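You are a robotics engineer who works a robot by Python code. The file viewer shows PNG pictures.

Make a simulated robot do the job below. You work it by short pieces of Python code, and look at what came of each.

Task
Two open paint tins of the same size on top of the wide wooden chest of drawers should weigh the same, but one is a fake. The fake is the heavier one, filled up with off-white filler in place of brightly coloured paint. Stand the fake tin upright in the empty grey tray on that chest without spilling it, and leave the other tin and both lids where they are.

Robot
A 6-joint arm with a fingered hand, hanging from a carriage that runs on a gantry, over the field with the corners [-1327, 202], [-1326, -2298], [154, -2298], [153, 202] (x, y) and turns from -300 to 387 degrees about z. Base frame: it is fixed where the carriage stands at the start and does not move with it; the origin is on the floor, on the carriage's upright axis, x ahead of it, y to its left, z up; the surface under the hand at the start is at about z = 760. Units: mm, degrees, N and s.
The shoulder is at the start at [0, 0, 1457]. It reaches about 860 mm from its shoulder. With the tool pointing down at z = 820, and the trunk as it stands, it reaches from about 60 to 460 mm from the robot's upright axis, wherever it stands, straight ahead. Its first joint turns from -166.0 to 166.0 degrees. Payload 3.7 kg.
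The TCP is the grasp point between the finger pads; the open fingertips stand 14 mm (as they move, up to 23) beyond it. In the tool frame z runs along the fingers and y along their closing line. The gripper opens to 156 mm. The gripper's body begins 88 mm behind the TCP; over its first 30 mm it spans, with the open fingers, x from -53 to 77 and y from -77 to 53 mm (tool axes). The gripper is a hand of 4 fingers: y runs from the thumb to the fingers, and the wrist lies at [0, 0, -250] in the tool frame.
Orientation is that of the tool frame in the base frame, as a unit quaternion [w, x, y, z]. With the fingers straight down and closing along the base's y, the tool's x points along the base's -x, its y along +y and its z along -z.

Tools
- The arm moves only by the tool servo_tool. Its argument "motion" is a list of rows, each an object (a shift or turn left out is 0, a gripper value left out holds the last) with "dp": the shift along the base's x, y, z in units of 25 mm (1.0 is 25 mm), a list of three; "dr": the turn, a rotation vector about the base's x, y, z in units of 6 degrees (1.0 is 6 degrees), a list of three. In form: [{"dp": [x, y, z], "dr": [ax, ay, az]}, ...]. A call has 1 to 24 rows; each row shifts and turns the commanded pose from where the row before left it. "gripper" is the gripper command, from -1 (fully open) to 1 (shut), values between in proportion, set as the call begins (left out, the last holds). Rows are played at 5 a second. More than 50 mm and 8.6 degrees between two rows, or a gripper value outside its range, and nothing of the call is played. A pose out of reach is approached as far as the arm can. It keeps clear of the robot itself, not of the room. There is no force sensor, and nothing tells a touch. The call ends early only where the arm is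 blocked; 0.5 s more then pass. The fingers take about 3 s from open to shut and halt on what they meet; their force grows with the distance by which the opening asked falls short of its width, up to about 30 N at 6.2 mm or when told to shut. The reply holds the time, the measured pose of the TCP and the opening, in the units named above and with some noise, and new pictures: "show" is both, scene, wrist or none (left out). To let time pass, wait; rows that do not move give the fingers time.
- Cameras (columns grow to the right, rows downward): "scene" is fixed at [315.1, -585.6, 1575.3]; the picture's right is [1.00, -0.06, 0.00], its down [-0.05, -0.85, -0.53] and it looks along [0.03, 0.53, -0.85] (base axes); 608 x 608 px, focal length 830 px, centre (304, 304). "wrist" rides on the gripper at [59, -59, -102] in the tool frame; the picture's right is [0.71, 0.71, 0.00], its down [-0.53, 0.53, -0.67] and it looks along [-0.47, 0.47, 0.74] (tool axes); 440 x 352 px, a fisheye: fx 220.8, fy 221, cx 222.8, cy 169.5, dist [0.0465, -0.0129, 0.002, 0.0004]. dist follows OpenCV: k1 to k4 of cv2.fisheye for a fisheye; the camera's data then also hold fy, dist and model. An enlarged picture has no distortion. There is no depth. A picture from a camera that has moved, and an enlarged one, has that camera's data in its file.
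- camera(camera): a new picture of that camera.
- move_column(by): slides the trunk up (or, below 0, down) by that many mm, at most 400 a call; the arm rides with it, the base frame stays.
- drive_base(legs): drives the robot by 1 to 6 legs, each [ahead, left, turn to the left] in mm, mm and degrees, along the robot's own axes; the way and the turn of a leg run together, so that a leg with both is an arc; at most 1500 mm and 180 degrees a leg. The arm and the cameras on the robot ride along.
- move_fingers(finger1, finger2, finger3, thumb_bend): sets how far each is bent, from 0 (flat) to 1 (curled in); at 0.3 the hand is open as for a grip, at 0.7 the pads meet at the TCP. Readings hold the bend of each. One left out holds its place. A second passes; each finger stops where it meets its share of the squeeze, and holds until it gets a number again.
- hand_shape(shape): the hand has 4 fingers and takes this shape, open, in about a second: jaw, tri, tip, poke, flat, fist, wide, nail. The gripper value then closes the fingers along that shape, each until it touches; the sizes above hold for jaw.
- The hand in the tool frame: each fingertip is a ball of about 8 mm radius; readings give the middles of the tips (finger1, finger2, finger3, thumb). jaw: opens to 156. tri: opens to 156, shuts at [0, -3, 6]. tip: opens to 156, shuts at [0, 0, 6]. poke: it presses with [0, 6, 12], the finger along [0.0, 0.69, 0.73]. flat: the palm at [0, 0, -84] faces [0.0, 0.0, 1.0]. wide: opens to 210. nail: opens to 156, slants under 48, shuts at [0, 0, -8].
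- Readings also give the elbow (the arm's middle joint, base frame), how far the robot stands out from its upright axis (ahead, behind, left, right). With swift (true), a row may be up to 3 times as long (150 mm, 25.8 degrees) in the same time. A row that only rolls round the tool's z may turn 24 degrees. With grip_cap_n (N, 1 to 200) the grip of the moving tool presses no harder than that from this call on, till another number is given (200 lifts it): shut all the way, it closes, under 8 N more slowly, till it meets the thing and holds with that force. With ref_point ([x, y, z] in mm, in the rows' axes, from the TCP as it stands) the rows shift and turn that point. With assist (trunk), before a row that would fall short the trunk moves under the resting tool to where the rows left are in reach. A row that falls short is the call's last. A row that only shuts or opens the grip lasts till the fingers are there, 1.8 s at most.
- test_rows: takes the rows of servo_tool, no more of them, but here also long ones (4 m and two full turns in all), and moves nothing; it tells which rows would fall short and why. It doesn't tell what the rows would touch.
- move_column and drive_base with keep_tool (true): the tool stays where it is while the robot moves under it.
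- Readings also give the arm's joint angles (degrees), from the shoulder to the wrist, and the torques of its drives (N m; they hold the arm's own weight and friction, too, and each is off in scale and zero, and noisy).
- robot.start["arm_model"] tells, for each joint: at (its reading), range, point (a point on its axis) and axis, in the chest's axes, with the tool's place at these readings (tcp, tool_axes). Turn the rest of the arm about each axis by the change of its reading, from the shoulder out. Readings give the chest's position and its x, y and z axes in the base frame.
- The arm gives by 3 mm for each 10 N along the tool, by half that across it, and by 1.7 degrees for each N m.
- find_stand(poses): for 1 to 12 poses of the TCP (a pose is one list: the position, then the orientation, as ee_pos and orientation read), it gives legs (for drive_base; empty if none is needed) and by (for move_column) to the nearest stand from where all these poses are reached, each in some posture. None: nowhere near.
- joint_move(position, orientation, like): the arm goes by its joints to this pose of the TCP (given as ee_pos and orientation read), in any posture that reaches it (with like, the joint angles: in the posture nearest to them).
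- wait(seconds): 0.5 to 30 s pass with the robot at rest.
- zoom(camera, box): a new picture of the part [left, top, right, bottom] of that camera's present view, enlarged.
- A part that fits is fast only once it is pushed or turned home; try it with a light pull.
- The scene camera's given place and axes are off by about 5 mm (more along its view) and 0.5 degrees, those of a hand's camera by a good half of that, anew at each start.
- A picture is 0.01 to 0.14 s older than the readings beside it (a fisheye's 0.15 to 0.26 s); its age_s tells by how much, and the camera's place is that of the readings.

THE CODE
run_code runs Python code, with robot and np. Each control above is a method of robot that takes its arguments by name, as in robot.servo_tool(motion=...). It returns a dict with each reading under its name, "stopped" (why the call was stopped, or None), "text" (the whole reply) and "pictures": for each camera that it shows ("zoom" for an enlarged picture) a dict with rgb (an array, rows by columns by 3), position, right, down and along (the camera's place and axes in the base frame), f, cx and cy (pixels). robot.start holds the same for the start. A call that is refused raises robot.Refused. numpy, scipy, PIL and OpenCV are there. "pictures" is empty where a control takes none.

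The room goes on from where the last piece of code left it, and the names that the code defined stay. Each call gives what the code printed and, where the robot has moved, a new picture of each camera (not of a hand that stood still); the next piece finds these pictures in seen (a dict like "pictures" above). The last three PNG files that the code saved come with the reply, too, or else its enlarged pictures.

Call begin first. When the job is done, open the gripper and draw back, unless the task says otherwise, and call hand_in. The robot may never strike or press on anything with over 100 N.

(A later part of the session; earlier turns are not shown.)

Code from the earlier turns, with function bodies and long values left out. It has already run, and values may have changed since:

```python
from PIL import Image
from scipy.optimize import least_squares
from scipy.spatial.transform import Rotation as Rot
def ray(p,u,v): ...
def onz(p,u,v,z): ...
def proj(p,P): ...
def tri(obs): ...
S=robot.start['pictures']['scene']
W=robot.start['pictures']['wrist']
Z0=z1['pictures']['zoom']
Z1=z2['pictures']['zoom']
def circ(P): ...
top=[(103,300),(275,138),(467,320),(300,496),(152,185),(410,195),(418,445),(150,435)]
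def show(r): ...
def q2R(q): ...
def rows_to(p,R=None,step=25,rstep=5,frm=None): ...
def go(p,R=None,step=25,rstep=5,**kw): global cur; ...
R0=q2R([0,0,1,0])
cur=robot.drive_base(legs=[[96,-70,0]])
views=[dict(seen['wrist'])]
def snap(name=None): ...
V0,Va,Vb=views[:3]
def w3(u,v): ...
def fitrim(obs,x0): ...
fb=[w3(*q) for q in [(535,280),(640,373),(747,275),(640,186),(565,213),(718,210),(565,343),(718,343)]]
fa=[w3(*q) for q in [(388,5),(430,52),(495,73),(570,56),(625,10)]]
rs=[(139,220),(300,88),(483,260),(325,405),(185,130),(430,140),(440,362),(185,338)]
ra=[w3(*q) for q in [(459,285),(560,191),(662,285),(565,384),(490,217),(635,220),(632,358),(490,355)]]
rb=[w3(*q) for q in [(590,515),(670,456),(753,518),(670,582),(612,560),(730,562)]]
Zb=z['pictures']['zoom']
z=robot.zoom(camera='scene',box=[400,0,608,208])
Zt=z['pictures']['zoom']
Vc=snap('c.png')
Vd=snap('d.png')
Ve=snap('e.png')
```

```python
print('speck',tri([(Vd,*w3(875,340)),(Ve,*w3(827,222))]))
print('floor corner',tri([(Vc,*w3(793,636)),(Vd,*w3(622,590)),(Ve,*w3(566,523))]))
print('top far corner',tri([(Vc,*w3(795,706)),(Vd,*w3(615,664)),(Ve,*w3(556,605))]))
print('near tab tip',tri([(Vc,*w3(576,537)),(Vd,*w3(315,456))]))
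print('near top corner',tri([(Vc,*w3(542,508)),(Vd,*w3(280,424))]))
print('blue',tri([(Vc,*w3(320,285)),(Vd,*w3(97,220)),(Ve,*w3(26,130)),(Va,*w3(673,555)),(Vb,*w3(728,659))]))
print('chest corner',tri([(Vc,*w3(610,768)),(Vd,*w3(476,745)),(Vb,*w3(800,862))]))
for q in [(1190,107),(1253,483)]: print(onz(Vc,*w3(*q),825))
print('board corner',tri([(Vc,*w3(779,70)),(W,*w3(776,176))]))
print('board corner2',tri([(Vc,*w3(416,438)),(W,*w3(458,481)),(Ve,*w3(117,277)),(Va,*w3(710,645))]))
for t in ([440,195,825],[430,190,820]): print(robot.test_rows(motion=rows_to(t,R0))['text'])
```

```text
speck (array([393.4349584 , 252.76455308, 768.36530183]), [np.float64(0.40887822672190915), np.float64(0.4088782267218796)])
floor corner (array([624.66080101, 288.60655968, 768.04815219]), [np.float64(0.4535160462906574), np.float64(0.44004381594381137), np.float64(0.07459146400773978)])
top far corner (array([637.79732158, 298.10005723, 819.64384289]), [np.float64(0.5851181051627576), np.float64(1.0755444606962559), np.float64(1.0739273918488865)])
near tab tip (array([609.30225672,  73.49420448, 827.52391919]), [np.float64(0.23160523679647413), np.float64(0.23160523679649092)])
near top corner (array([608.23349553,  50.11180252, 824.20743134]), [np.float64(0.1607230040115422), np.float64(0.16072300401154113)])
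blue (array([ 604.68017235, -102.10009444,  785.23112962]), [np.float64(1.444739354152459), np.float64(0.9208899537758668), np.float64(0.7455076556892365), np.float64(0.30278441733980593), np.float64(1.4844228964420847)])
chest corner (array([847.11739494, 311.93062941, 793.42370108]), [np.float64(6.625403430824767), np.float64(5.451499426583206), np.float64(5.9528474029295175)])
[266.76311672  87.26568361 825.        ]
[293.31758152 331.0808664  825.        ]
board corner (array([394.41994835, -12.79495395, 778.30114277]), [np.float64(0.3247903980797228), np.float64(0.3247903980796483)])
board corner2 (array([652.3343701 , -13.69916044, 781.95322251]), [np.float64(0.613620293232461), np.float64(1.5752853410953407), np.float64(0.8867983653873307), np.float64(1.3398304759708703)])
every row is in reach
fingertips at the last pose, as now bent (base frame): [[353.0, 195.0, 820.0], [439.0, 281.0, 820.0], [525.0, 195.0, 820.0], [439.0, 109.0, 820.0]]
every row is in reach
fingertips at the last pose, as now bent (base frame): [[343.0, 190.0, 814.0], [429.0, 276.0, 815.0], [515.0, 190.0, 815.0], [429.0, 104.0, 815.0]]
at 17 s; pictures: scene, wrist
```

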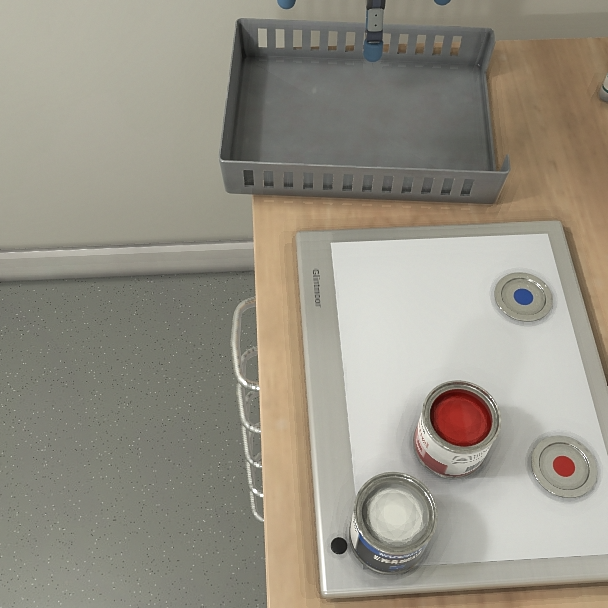

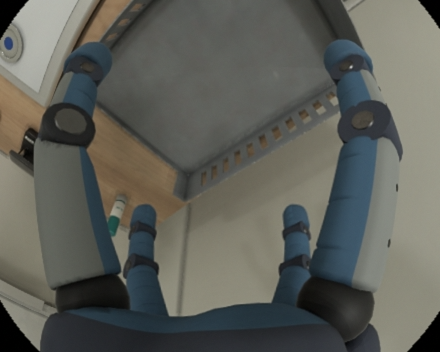

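```python
go([450,0,965],R0); go([450,-200,965],R0); go([421,-357,960],R0)
Vf=snap()
zf=robot.zoom(camera='wrist',box=[155,25,275,145])['pictures']['zoom']; Image.fromarray(zf['rgb']).resize((880,880),Image.LANCZOS).save('zf.png')
go([421,-357,895],R0,step=15,gripper=-0.6)
Vg=snap('g.png'); print(cur['text'])
zg=robot.zoom(camera='wrist',box=[140,45,300,205])['pictures']['zoom']; Image.fromarray(zg['rgb']).resize((880,880),Image.LANCZOS).save('zg.png')
print(zf['rgb'].shape,zg['rgb'].shape)
```

```text
{'stopped': None, 'time': 18.8, 'ee_pos': [449.7, 1.4, 965.8], 'orientation': [0.002, 0.0, 1.0, 0.0], 'gripper_width': 156.0, 'joint angles': [-13.6, 8.4, 0.0, 101.9, -0.1, -110.0, -76.2], 'robot x, y, heading': [110.7, -81.6, 0.3]}
{'stopped': None, 'time': 21.0, 'ee_pos': [450.0, -202.4, 965.8], 'orientation': [-0.003, 0.001, 1.0, 0.004], 'gripper_width': 156.0, 'joint angles': [19.7, 10.6, 0.0, 98.9, 0.9, -109.8, -110.3], 'robot x, y, heading': [110.7, -81.6, 0.3]}
{'stopped': None, 'time': 22.9, 'ee_pos': [421.4, -357.4, 959.2], 'orientation': [0.003, 0.001, 1.0, -0.004], 'gripper_width': 156.0, 'joint angles': [41.7, 19.3, 0.0, 85.0, -0.4, -103.7, -131.1], 'robot x, y, heading': [110.7, -81.6, 0.3]}
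{'stopped': None, 'time': 24.8, 'ee_pos': [420.9, -356.0, 895.6], 'orientation': [0.0, 0.0, 1.0, 0.001], 'gripper_width': 117.3, 'joint angles': [41.5, 19.4, 0.0, 71.0, 1.1, -90.5, -132.5], 'robot x, y, heading': [110.7, -81.6, 0.3]}
time: 24.8
ee_pos: [420.9, -356.0, 895.6]
orientation: [0.0, 0.0, 1.0, 0.001]
gripper_width: 117.3
shape: jaw
bend: [0.42, 0.42, 0.42, 0.39]
fingertips: [[62.0, -0.6, 7.0], [0.2, 63.3, 6.9], [-63.0, -0.6, 6.0], [0.1, -67.0, 6.2]]
joint angles: [41.5, 19.4, 0.0, 71.0, 1.1, -90.5, -132.5]
joint torques: [-1.41, 11.66, 1.56, 7.85, -0.17, 0.22, -0.02]
elbow: [220.5, -178.8, 1179.0]
joints allow a turn about the tool's z of: [330.0, -60.0]
trunk travel left (down, up): [-554.0, 125.0]
robot x, y, heading: [110.7, -81.6, 0.3]
stands out: [392.0, 94.0, 94.0, 361.0]
chest position: [110.9, -82.0, 1487.2]
chest axes: [[1.0, 0.0017, 0.0], [-0.0017, 1.0, 0.0], [0.0, 0.0, 1.0]]
(440, 440, 3) (440, 440, 3)
at 25 s; pictures: scene, wrist, zf.png, g.png, zg.png
```

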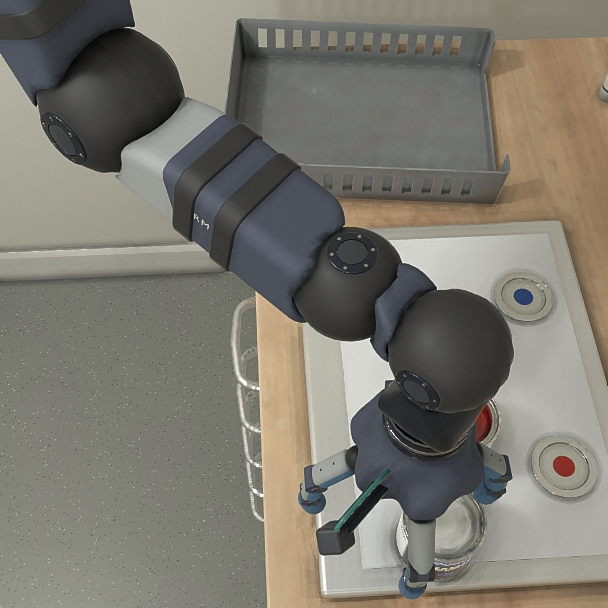

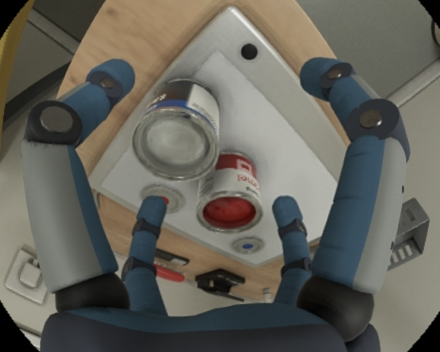

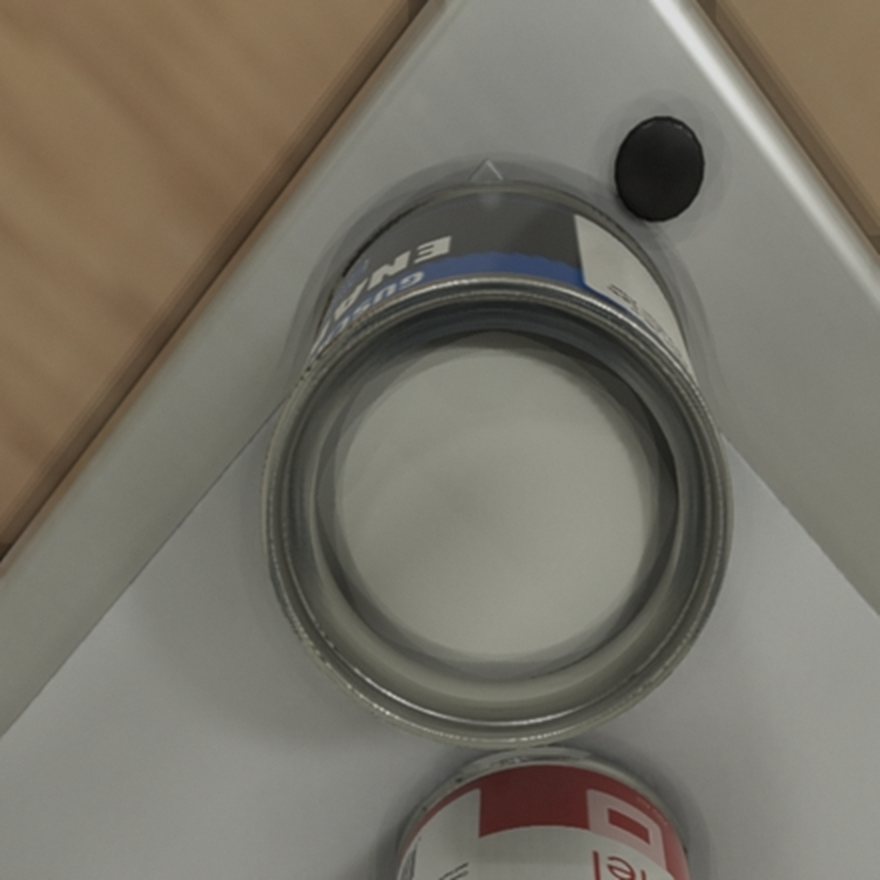

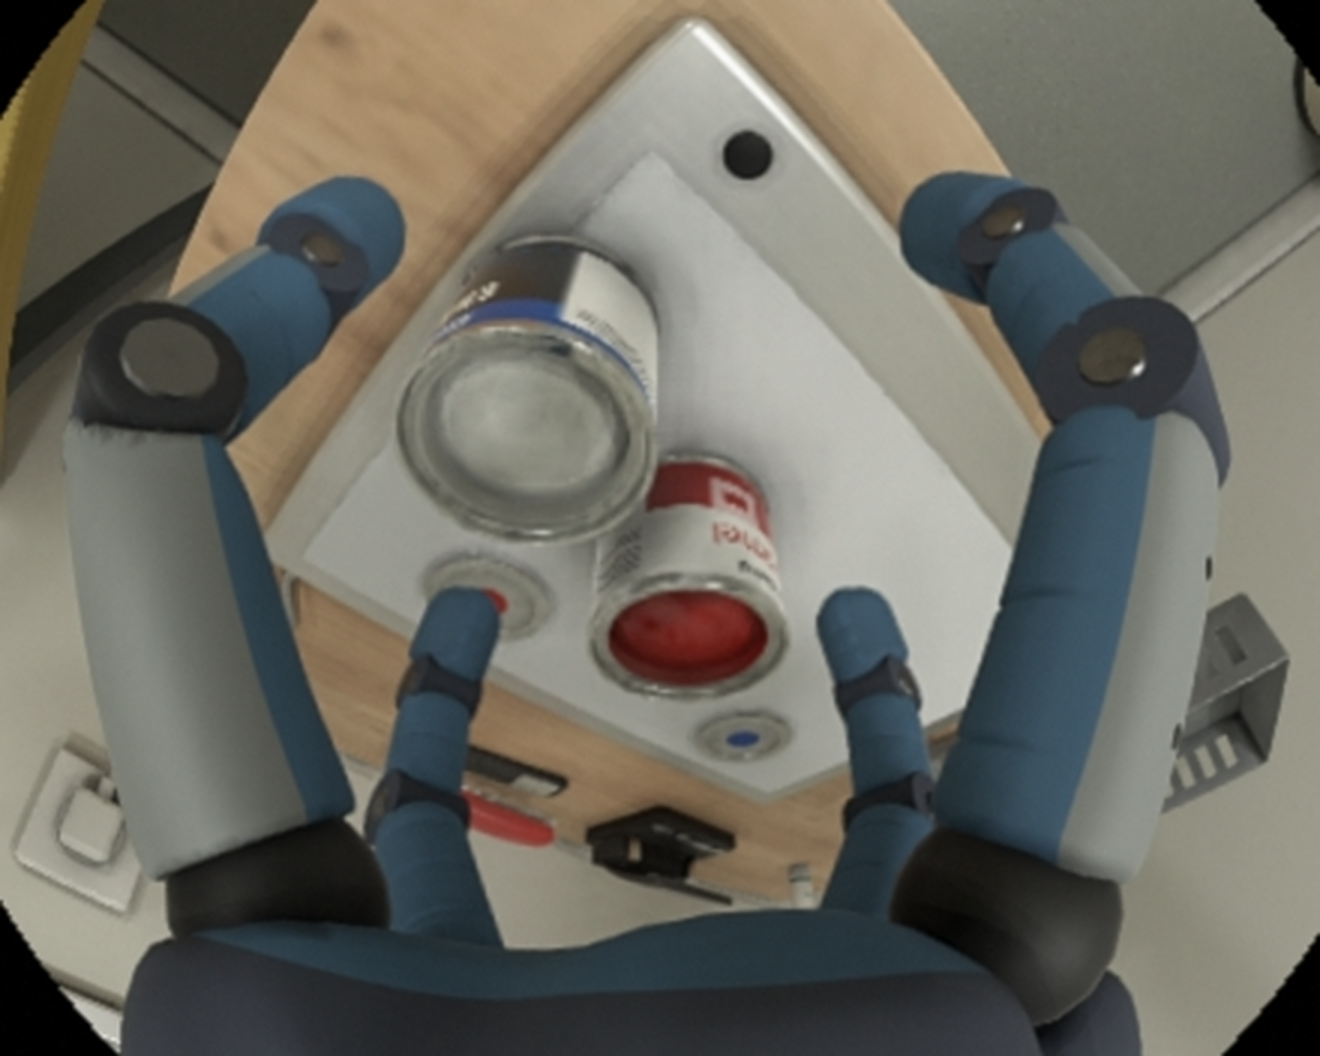

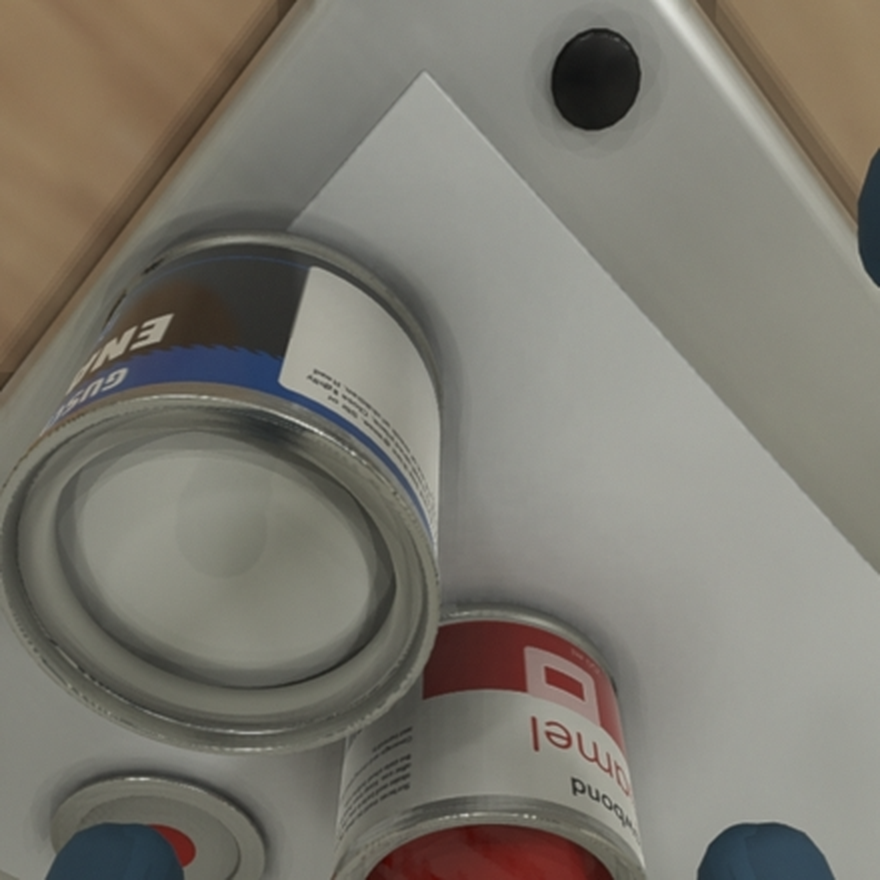

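```python
def h2(u,v): return ((u+0.5)/2-0.5,(v+0.5)/2-0.5)
ff=[h2(*q) for q in [(262,510),(500,276),(733,510),(510,750),(320,355),(675,345),(668,680),(335,680)]]
gg=[h2(*q) for q in [(0,500),(0,595),(200,394),(441,590),(250,753),(70,418),(380,460),(390,700),(80,700)]]
print('before',fitrim([(zf,ff)],[421,-357,850,37]))
for z in (848,851,854): print(z,circ([onz(zf,*q,z) for q in ff]),circ([onz(zg,*q,z) for q in gg]))
cur=robot.wait(seconds=3)
Vh=snap('h.png')
print(np.abs(Vh['rgb'].astype(int)-Vg['rgb']).mean())
zs=robot.zoom(camera='scene',box=[330,450,488,608])['pictures']['zoom']; Image.fromarray(zs['rgb']).save('zs.png')
```

```text
before (array([ 360.6, -414.6, 1061.3,    0. ]), array([-0., -0., -0.,  0., -0.,  0., -0., -0.]))
848 (array([ 421.67955646, -356.28634264]), np.float64(38.29274163718929)) (array([ 466.82724826, -364.09929841]), np.float64(38.61826680705559))
851 (array([ 420.82049097, -357.1065066 ]), np.float64(37.75416580544734)) (array([ 464.66339245, -365.08721578]), np.float64(37.83967271820477))
854 (array([ 419.96142548, -357.92667056]), np.float64(37.21558997369931)) (array([ 462.49953664, -366.07513315]), np.float64(37.06107862934935))
1.900428288567493
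at 29 s; pictures: scene, wrist, h.png, zs.png
```

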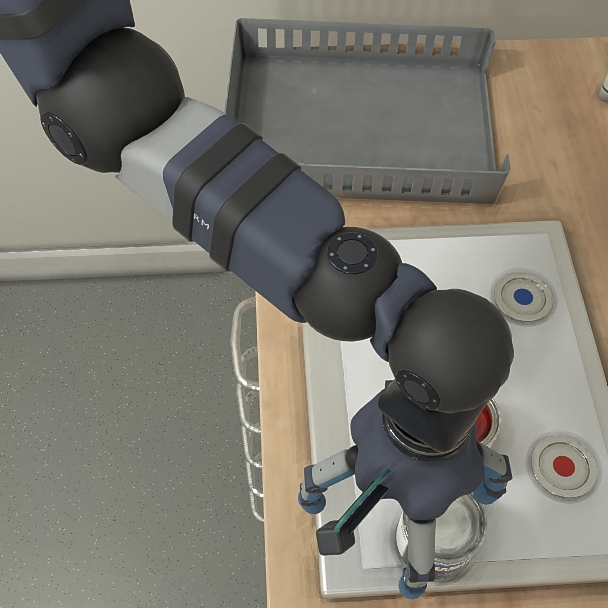

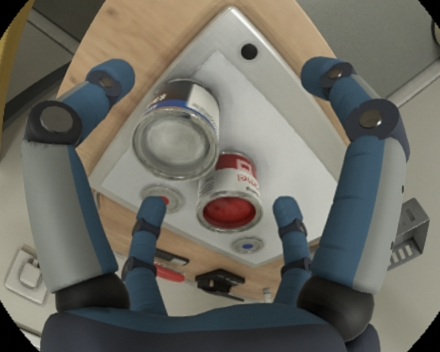

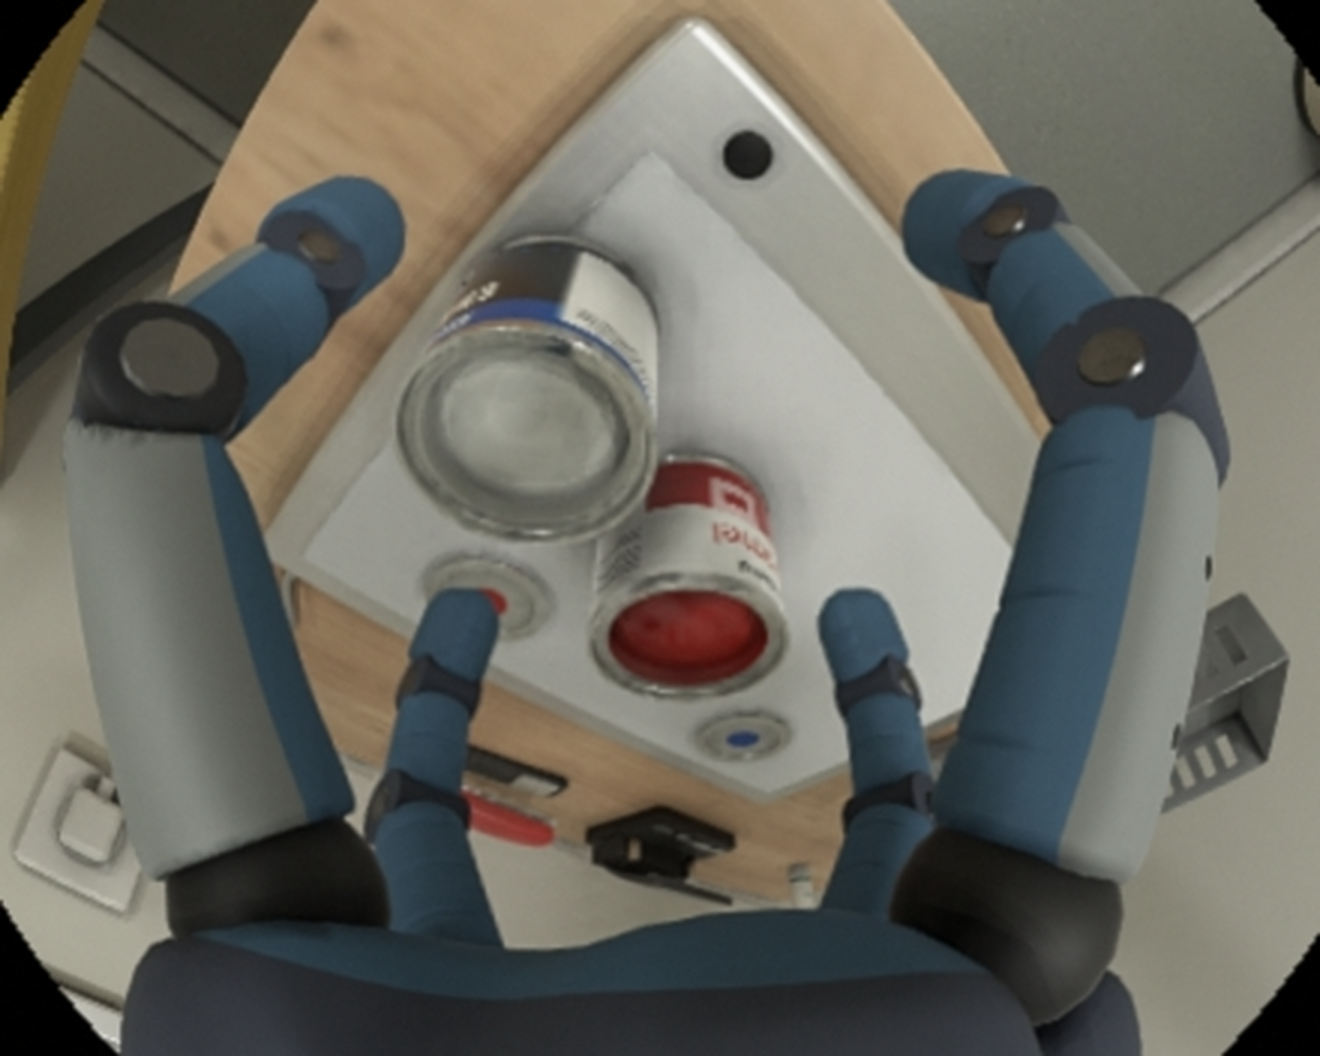

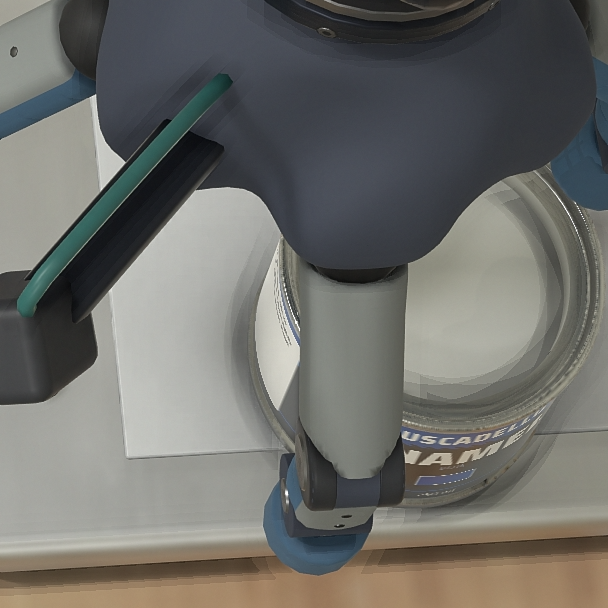

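```python
R1=Rot.from_euler('z',28,degrees=True)*R0
print(robot.test_rows(motion=rows_to([464,-365,895],R1))['text'])
go([464,-365,895],R1,step=12,rstep=4)
Vi=snap('i.png'); print(cur['text'])
zi=robot.zoom(camera='wrist',box=[140,70,300,230])['pictures']['zoom']
from PIL import ImageDraw
def overlay(p,circles,name,s=2):
    im=Image.fromarray(p['rgb']).resize((p['rgb'].shape[1]*s,p['rgb'].shape[0]*s),Image.LANCZOS);d=ImageDraw.Draw(im)
    for (x,y,z,r) in circles:
        t=np.linspace(0,2*np.pi,48,endpoint=False);Q=proj(p,np.c_[x+r*np.cos(t),y+r*np.sin(t),np.full(48,z)])
        for u,v in (Q+0.5)*s-0.5: d.ellipse([u-1.5,v-1.5,u+1.5,v+1.5],fill=(0,255,0))
    im.save(name)
overlay(zi,[(464,-365,852,37.5),(464,-365,779,37.5),(493,-271,852,37.5)],'zi.png')
print(robot.test_rows(motion=rows_to([464,-365,830],R1))['text'])
```

```text
every row is in reach
fingertips at the last pose, as now bent (base frame): [[402.0, -398.0, 889.0], [430.0, -303.0, 889.0], [525.0, -332.0, 889.0], [497.0, -426.0, 889.0]]
{'stopped': None, 'time': 30.7, 'ee_pos': [464.0, -365.4, 894.4], 'orientation': [-0.001, -0.244, 0.97, 0.0], 'gripper_width': 122.8, 'joint angles': [38.7, 28.0, 0.0, 56.9, 1.5, -84.9, -158.3], 'robot x, y, heading': [110.7, -81.6, 0.3]}
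time: 30.7
ee_pos: [464.0, -365.4, 894.4]
orientation: [-0.001, -0.244, 0.97, 0.0]
gripper_width: 122.8
shape: jaw
bend: [0.38, 0.38, 0.38, 0.39]
fingertips: [[70.3, -0.3, 5.4], [0.4, 70.2, 5.9], [-70.1, -0.4, 5.7], [0.0, -69.6, 6.1]]
joint angles: [38.7, 28.0, 0.0, 56.9, 1.5, -84.9, -158.3]
joint torques: [-1.75, 14.03, 1.7, 7.94, 0.02, 0.2, -0.04]
elbow: [262.2, -201.5, 1205.6]
joints allow a turn about the tool's z of: [330.0, -20.0]
trunk travel left (down, up): [-554.0, 125.0]
robot x, y, heading: [110.7, -81.6, 0.3]
stands out: [432.0, 94.0, 94.0, 393.0]
chest position: [110.9, -82.1, 1487.2]
chest axes: [[1.0, 0.0017, -0.0001], [-0.0017, 1.0, 0.0], [0.0001, 0.0, 1.0]]
every row is in reach
fingertips at the last pose, as now bent (base frame): [[402.0, -397.0, 824.0], [431.0, -303.0, 824.0], [526.0, -332.0, 824.0], [497.0, -426.0, 824.0]]
at 31 s; pictures: scene, wrist, i.png, zi.png
```

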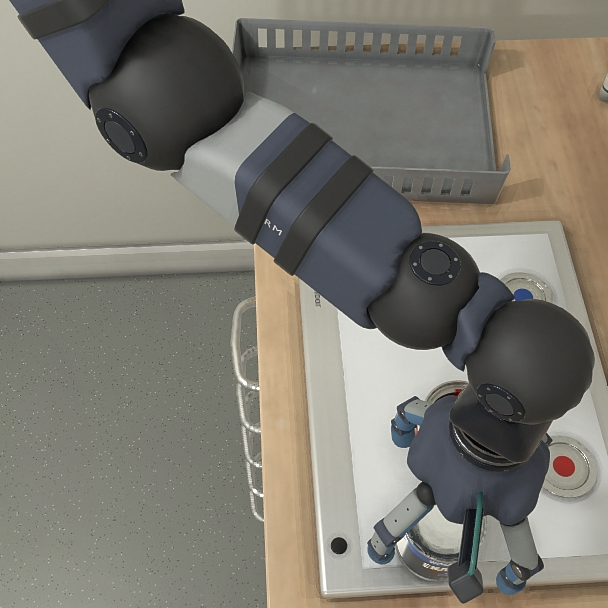

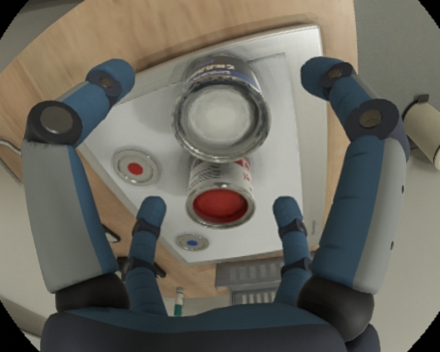

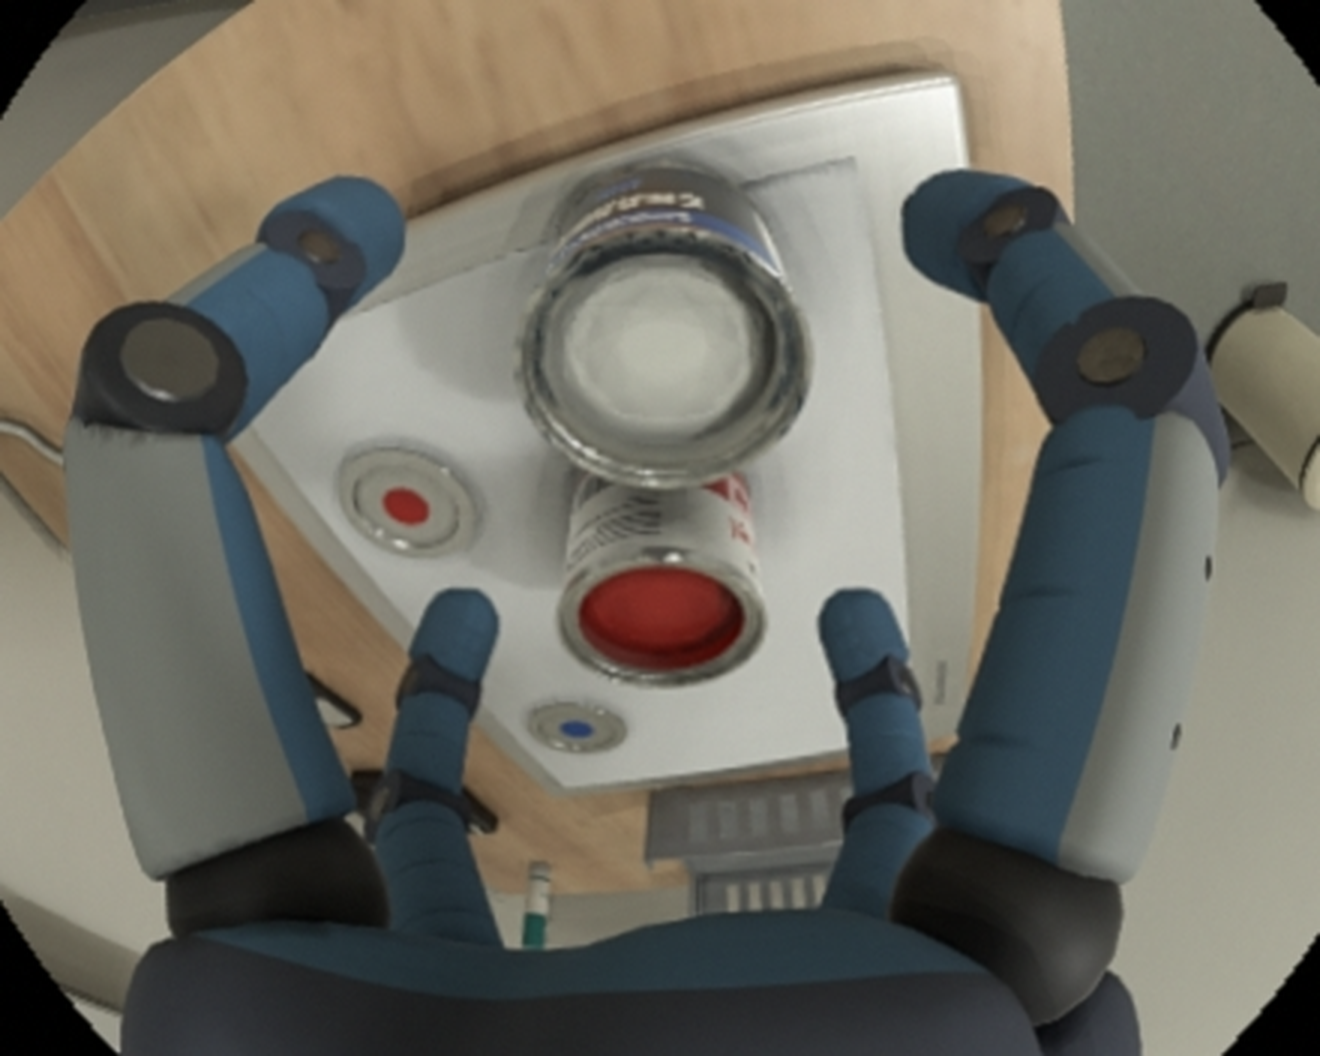

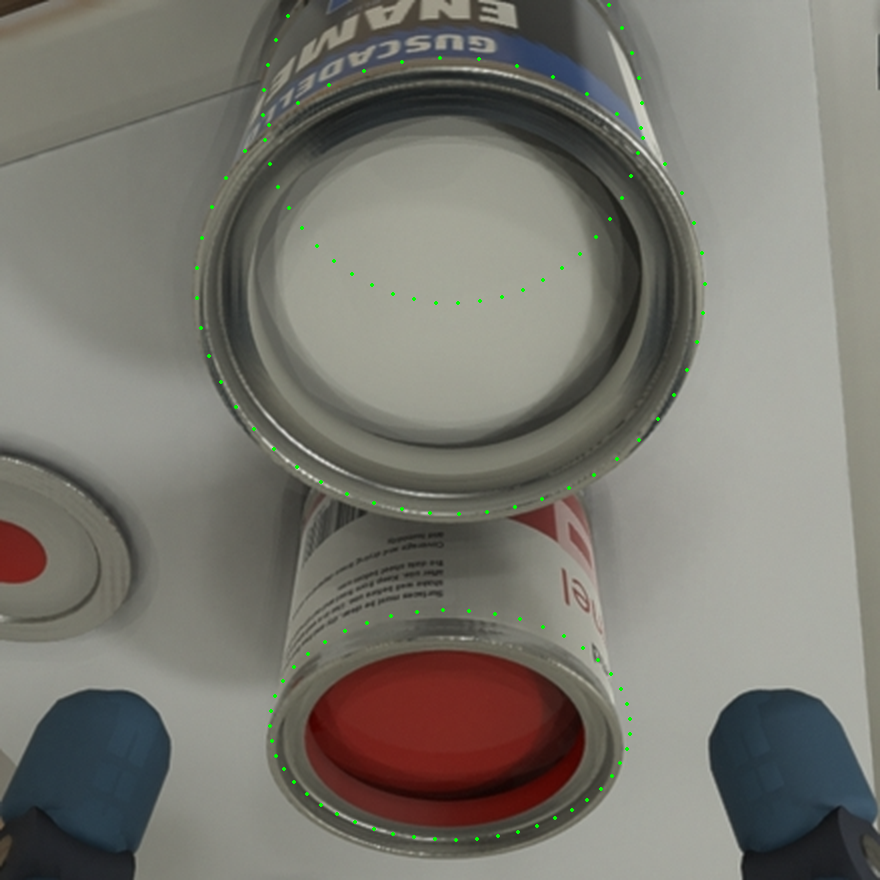

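```python
go([464.5,-364,831],R1,step=8)
Vj=snap(); overlay(Vj,[(464.5,-364,852,37.5),(493,-268,852,37.5)],'j.png',3)
T0=np.mean([robot.wait(seconds=0.5)['joint torques'] for _ in range(3)],0);print(T0)
```

```text
{'stopped': None, 'time': 33.2, 'ee_pos': [464.0, -363.2, 831.7], 'orientation': [-0.001, -0.243, 0.97, 0.0], 'gripper_width': 122.8, 'joint angles': [38.6, 37.0, 0.0, 25.1, 0.3, -62.1, -156.9], 'robot x, y, heading': [110.7, -81.6, 0.3]}
[-1.24333333 15.60333333  1.41        6.40333333 -0.08666667  0.17
 -0.08      ]
at 35 s; pictures: scene, wrist, j.png
```

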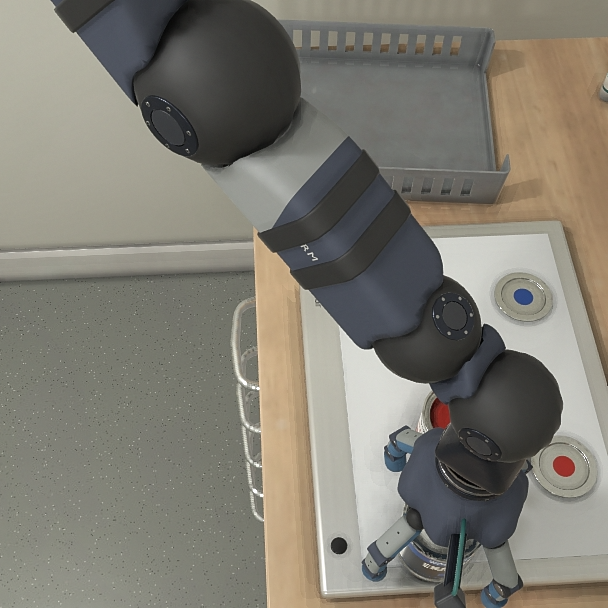

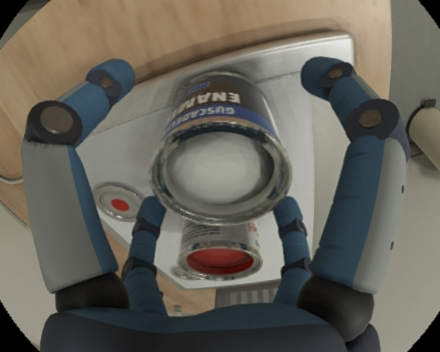

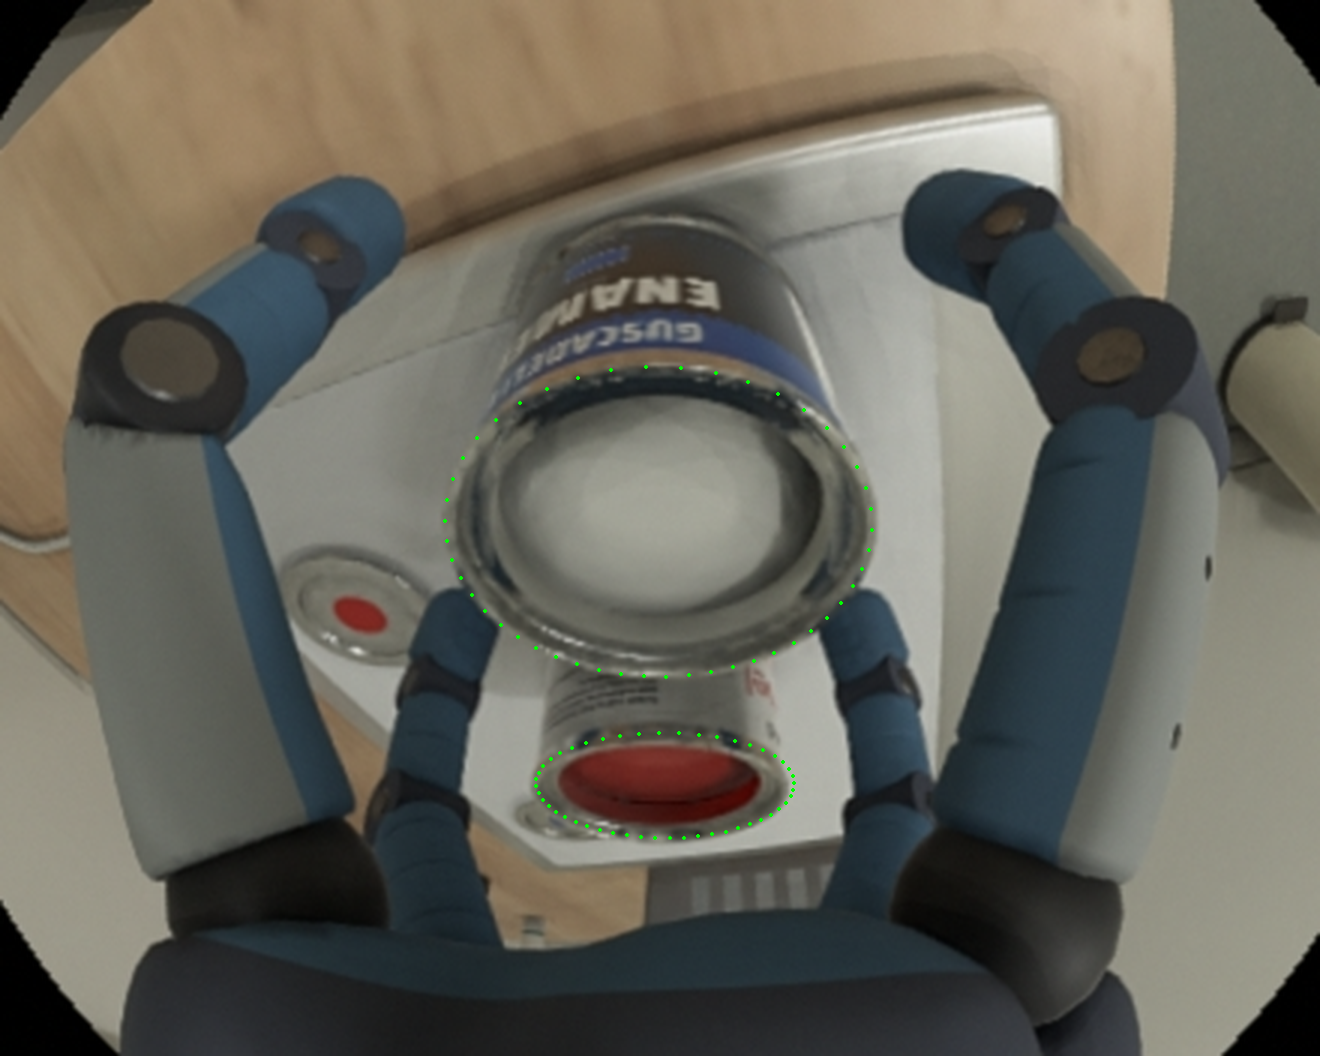

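```python
zero=[{'dp':[0,0,0]}]
cur=robot.servo_tool(motion=zero*3,gripper=-0.15);show(cur);print(cur['fingertips'])
cur=robot.servo_tool(motion=zero*6,gripper=1.0);show(cur);print(cur['fingertips'])
cur=robot.wait(seconds=1);print(cur['text'])
Vk=snap(); overlay(Vk,[(464.5,-364,852,37.5),(493,-268,852,37.5)],'k.png',3)
```

```text
{'stopped': None, 'time': 37.0, 'ee_pos': [464.2, -363.5, 831.9], 'orientation': [-0.001, -0.243, 0.97, -0.001], 'gripper_width': 90.1, 'joint angles': [38.6, 37.0, 0.0, 25.2, 0.3, -62.2, -156.9], 'robot x, y, heading': [110.7, -81.6, 0.3]}
[[52.5, 0.2, 7.5], [0.3, 52.9, 7.0], [-52.5, -0.2, 7.0], [-0.4, -52.7, 5.2]]
{'stopped': None, 'time': 39.6, 'ee_pos': [463.8, -363.2, 831.4], 'orientation': [-0.001, -0.243, 0.97, -0.001], 'gripper_width': 65.9, 'joint angles': [38.6, 37.0, 0.0, 25.0, 0.3, -62.0, -156.9], 'robot x, y, heading': [110.7, -81.6, 0.3]}
[[39.7, 0.6, 6.3], [0.3, 40.0, 6.2], [-40.2, -0.2, 6.1], [-0.3, -40.1, 6.6]]
time: 40.6
ee_pos: [463.8, -363.2, 831.3]
orientation: [-0.001, -0.243, 0.97, 0.0]
gripper_width: 65.9
shape: jaw
bend: [0.54, 0.54, 0.54, 0.53]
fingertips: [[39.7, 0.6, 6.3], [0.3, 40.0, 6.2], [-40.2, -0.2, 6.1], [-0.3, -40.1, 6.6]]
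joint angles: [38.6, 37.0, 0.0, 25.0, 0.3, -62.0, -156.9]
joint torques: [-0.96, 16.77, 1.3, 7.13, -0.14, 0.25, -0.1]
elbow: [293.7, -225.9, 1237.0]
trunk travel left (down, up): [-554.0, 125.0]
robot x, y, heading: [110.7, -81.6, 0.3]
stands out: [423.0, 94.0, 94.0, 390.0]
chest position: [110.8, -82.0, 1487.2]
chest axes: [[1.0, 0.0017, -0.0001], [-0.0017, 1.0, 0.0001], [0.0001, -0.0001, 1.0]]
at 41 s; pictures: scene, wrist, k.png
```

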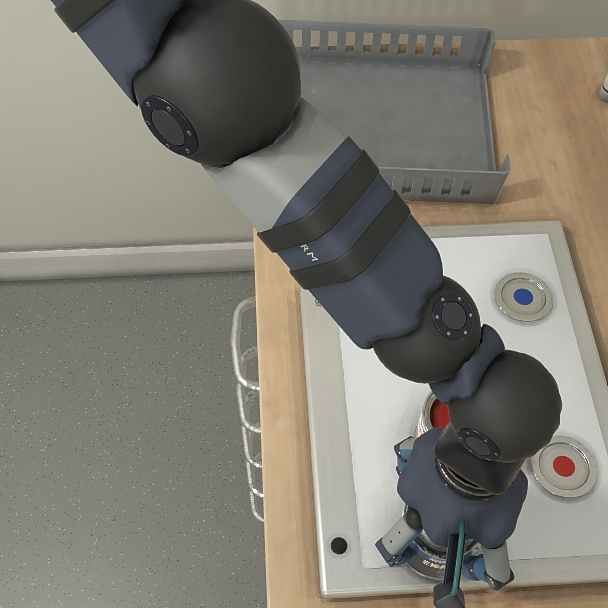

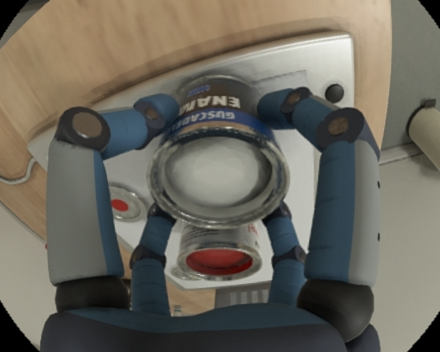

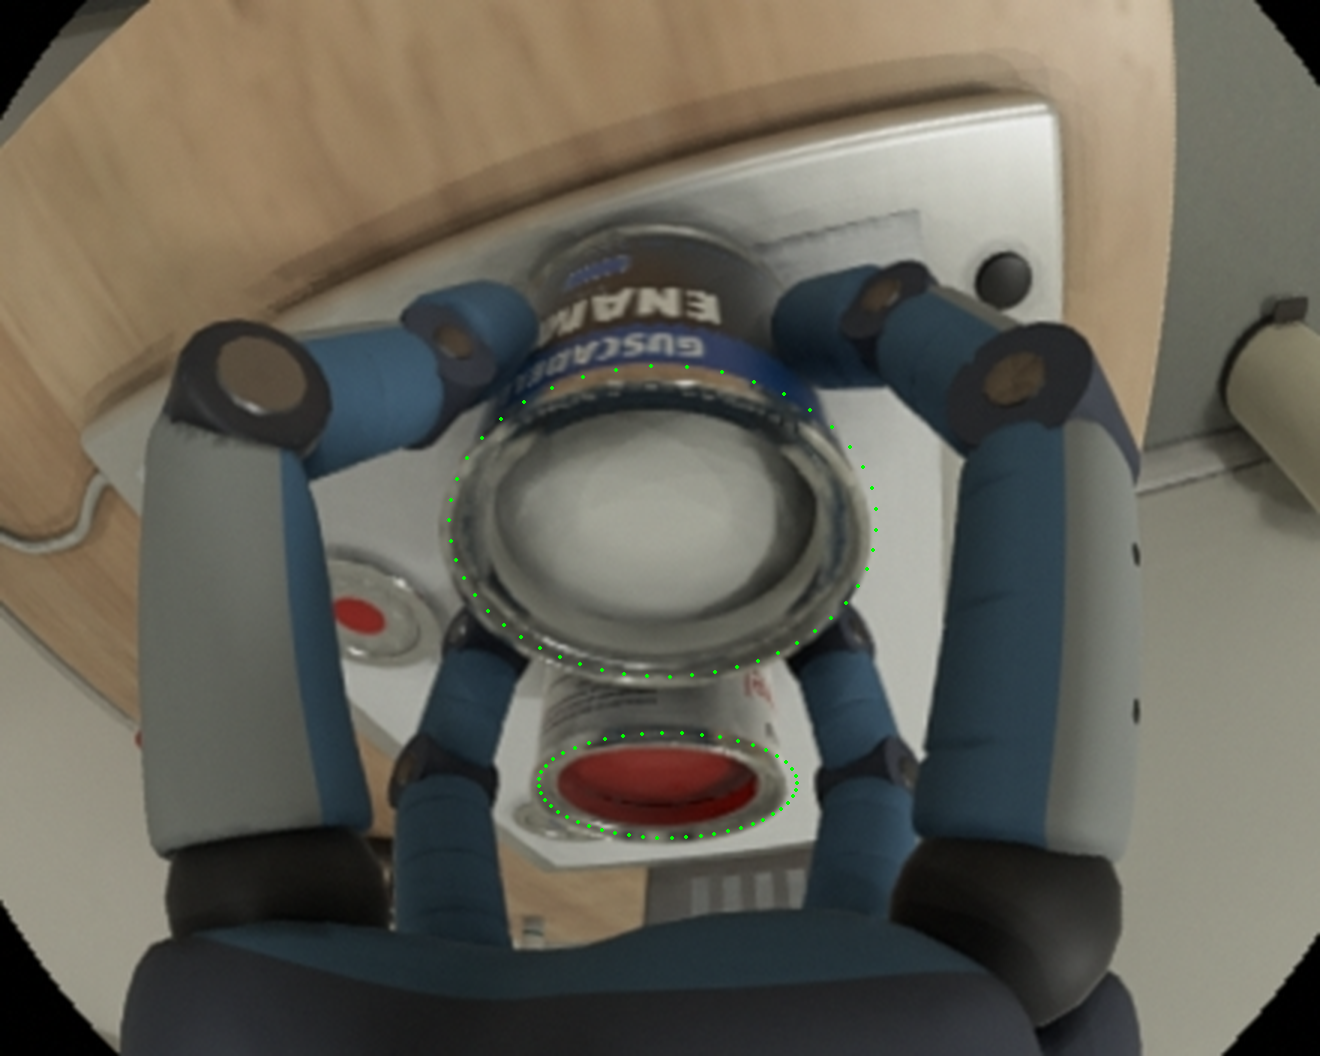

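```python
def smooth(p,R=None,n=12,**kw):
    global cur
    dp=np.array(p,float)-np.array(cur['ee_pos'])
    dr=np.zeros(3) if R is None else (R*q2R(cur['orientation']).inv()).as_rotvec(degrees=True)
    t=np.linspace(0,1,n+1); w=np.diff(0.5-0.5*np.cos(np.pi*t))
    rows=[{'dp':list(map(float,dp*a/25)),'dr':list(map(float,dr*a/6))} for a in w]
    tt=robot.test_rows(motion=rows)['text']
    if not tt.startswith('every row'): print(tt); raise RuntimeError('reach')
    cur=robot.servo_tool(motion=rows,**kw); show(cur); return cur
def tool_rim(p,r,ztool,rad=37.5):
    R=q2R(r['orientation']); return np.array(r['ee_pos'])+R.apply([0,0,ztool])
smooth([463.8,-363.5,852],None,n=8)
cur=robot.wait(seconds=1);print(cur['text'])
Vl=snap(); c=tool_rim(Vl,cur,-21); overlay(Vl,[(*c,37.5)],'l.png',3)
```

```text
{'stopped': None, 'time': 43.1, 'ee_pos': [464.8, -363.1, 851.9], 'orientation': [-0.001, -0.243, 0.97, 0.0], 'gripper_width': 65.9, 'joint angles': [38.6, 31.7, 0.0, 40.6, 0.4, -72.3, -157.0], 'robot x, y, heading': [110.7, -81.6, 0.3]}
time: 44.1
ee_pos: [465.0, -363.2, 852.0]
orientation: [-0.001, -0.243, 0.97, 0.0]
gripper_width: 65.9
shape: jaw
bend: [0.54, 0.54, 0.54, 0.53]
fingertips: [[40.4, 0.7, 5.8], [0.3, 40.0, 6.2], [-40.2, -0.2, 6.1], [0.2, -40.0, 5.8]]
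joint angles: [38.6, 31.7, 0.0, 40.5, 0.4, -72.3, -157.0]
joint torques: [-1.01, 16.26, 1.5, 7.82, -0.08, 0.19, -0.07]
elbow: [275.7, -210.7, 1214.6]
trunk travel left (down, up): [-554.0, 125.0]
robot x, y, heading: [110.7, -81.6, 0.3]
stands out: [423.0, 94.0, 94.0, 390.0]
chest position: [110.8, -82.0, 1487.2]
chest axes: [[1.0, 0.0017, -0.0001], [-0.0017, 1.0, 0.0001], [0.0001, -0.0001, 1.0]]
at 45 s; pictures: scene, wrist, l.png
```

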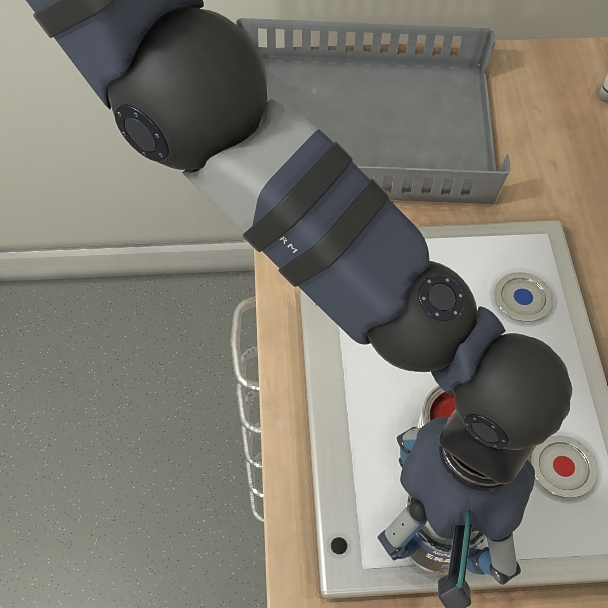

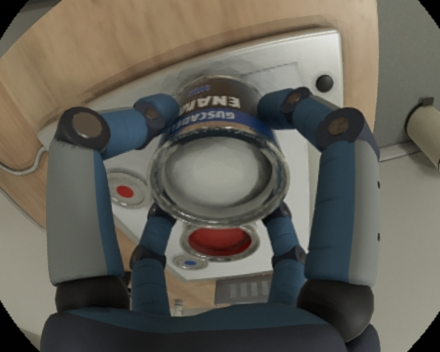

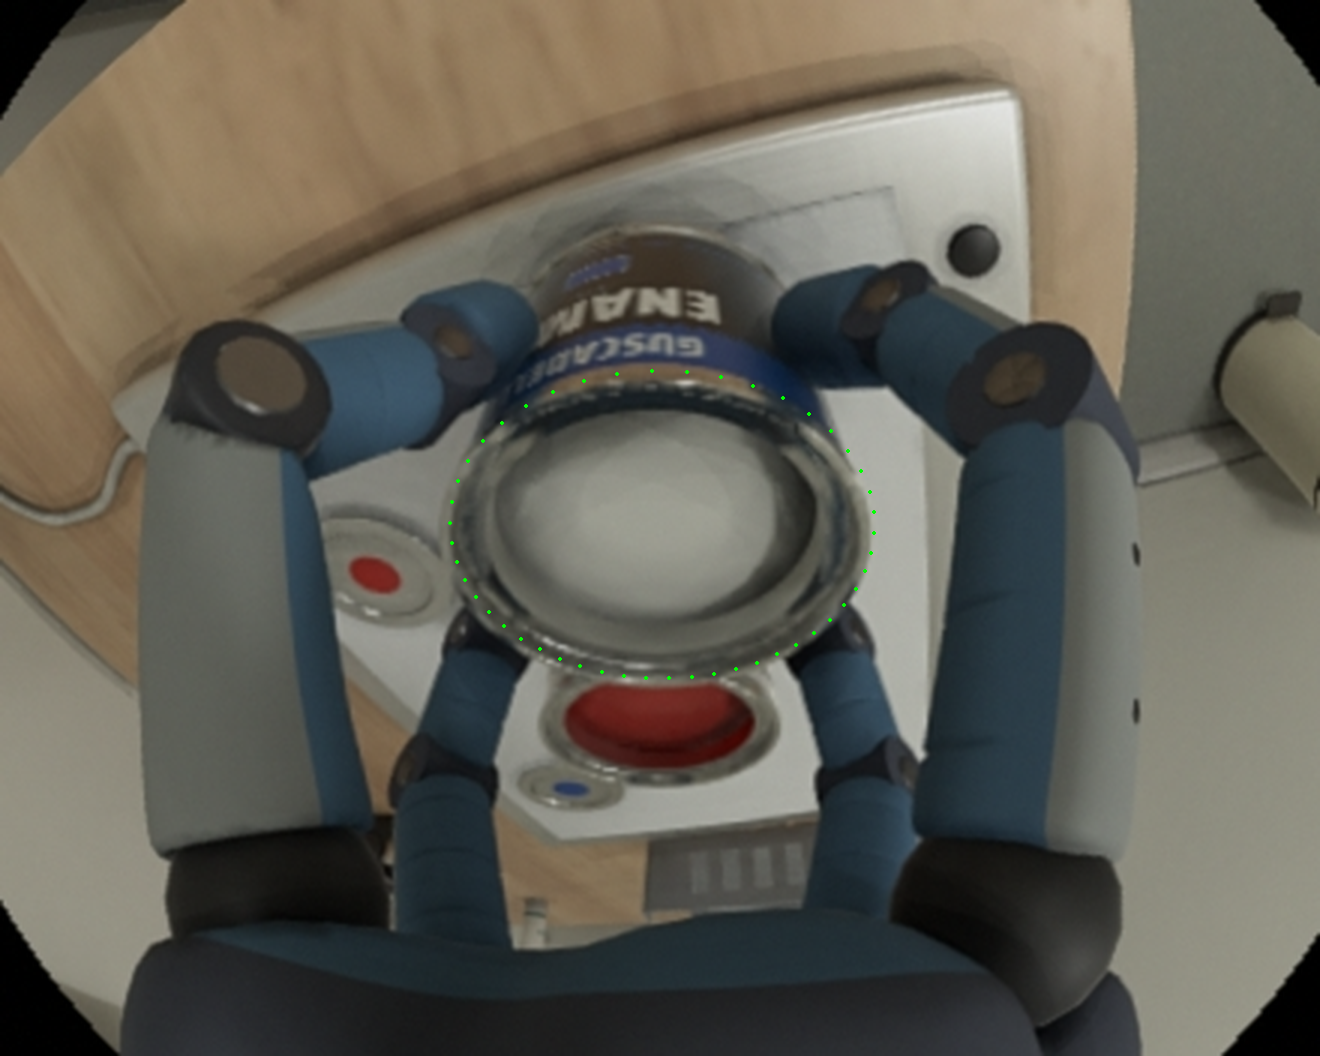

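```python
smooth([464,-364,940],R1,n=12)
smooth([400,-280,940],R1,n=12)
smooth([420,-40,940],R1,n=20)
Vm=snap(); c=tool_rim(Vm,cur,-21); overlay(Vm,[(*c,37.5)],'m.png',3)
```

```text
{'stopped': None, 'time': 47.3, 'ee_pos': [463.8, -363.8, 939.6], 'orientation': [0.002, -0.24, 0.971, 0.0], 'gripper_width': 66.0, 'joint angles': [38.9, 26.4, 0.0, 69.4, 0.3, -95.7, -156.8], 'robot x, y, heading': [110.7, -81.6, 0.3]}
{'stopped': None, 'time': 50.0, 'ee_pos': [400.2, -280.7, 941.3], 'orientation': [-0.001, -0.242, 0.97, -0.001], 'gripper_width': 65.9, 'joint angles': [34.8, 8.3, 0.0, 96.6, -0.9, -105.0, -151.8], 'robot x, y, heading': [110.7, -81.6, 0.3]}
{'stopped': None, 'time': 54.2, 'ee_pos': [418.6, -40.7, 939.0], 'orientation': [-0.001, -0.242, 0.97, 0.0], 'gripper_width': 65.8, 'joint angles': [-7.7, 1.7, 0.0, 104.5, 0.3, -106.4, -110.5], 'robot x, y, heading': [110.7, -81.6, 0.3]}
at 55 s; pictures: scene, wrist, m.png
```

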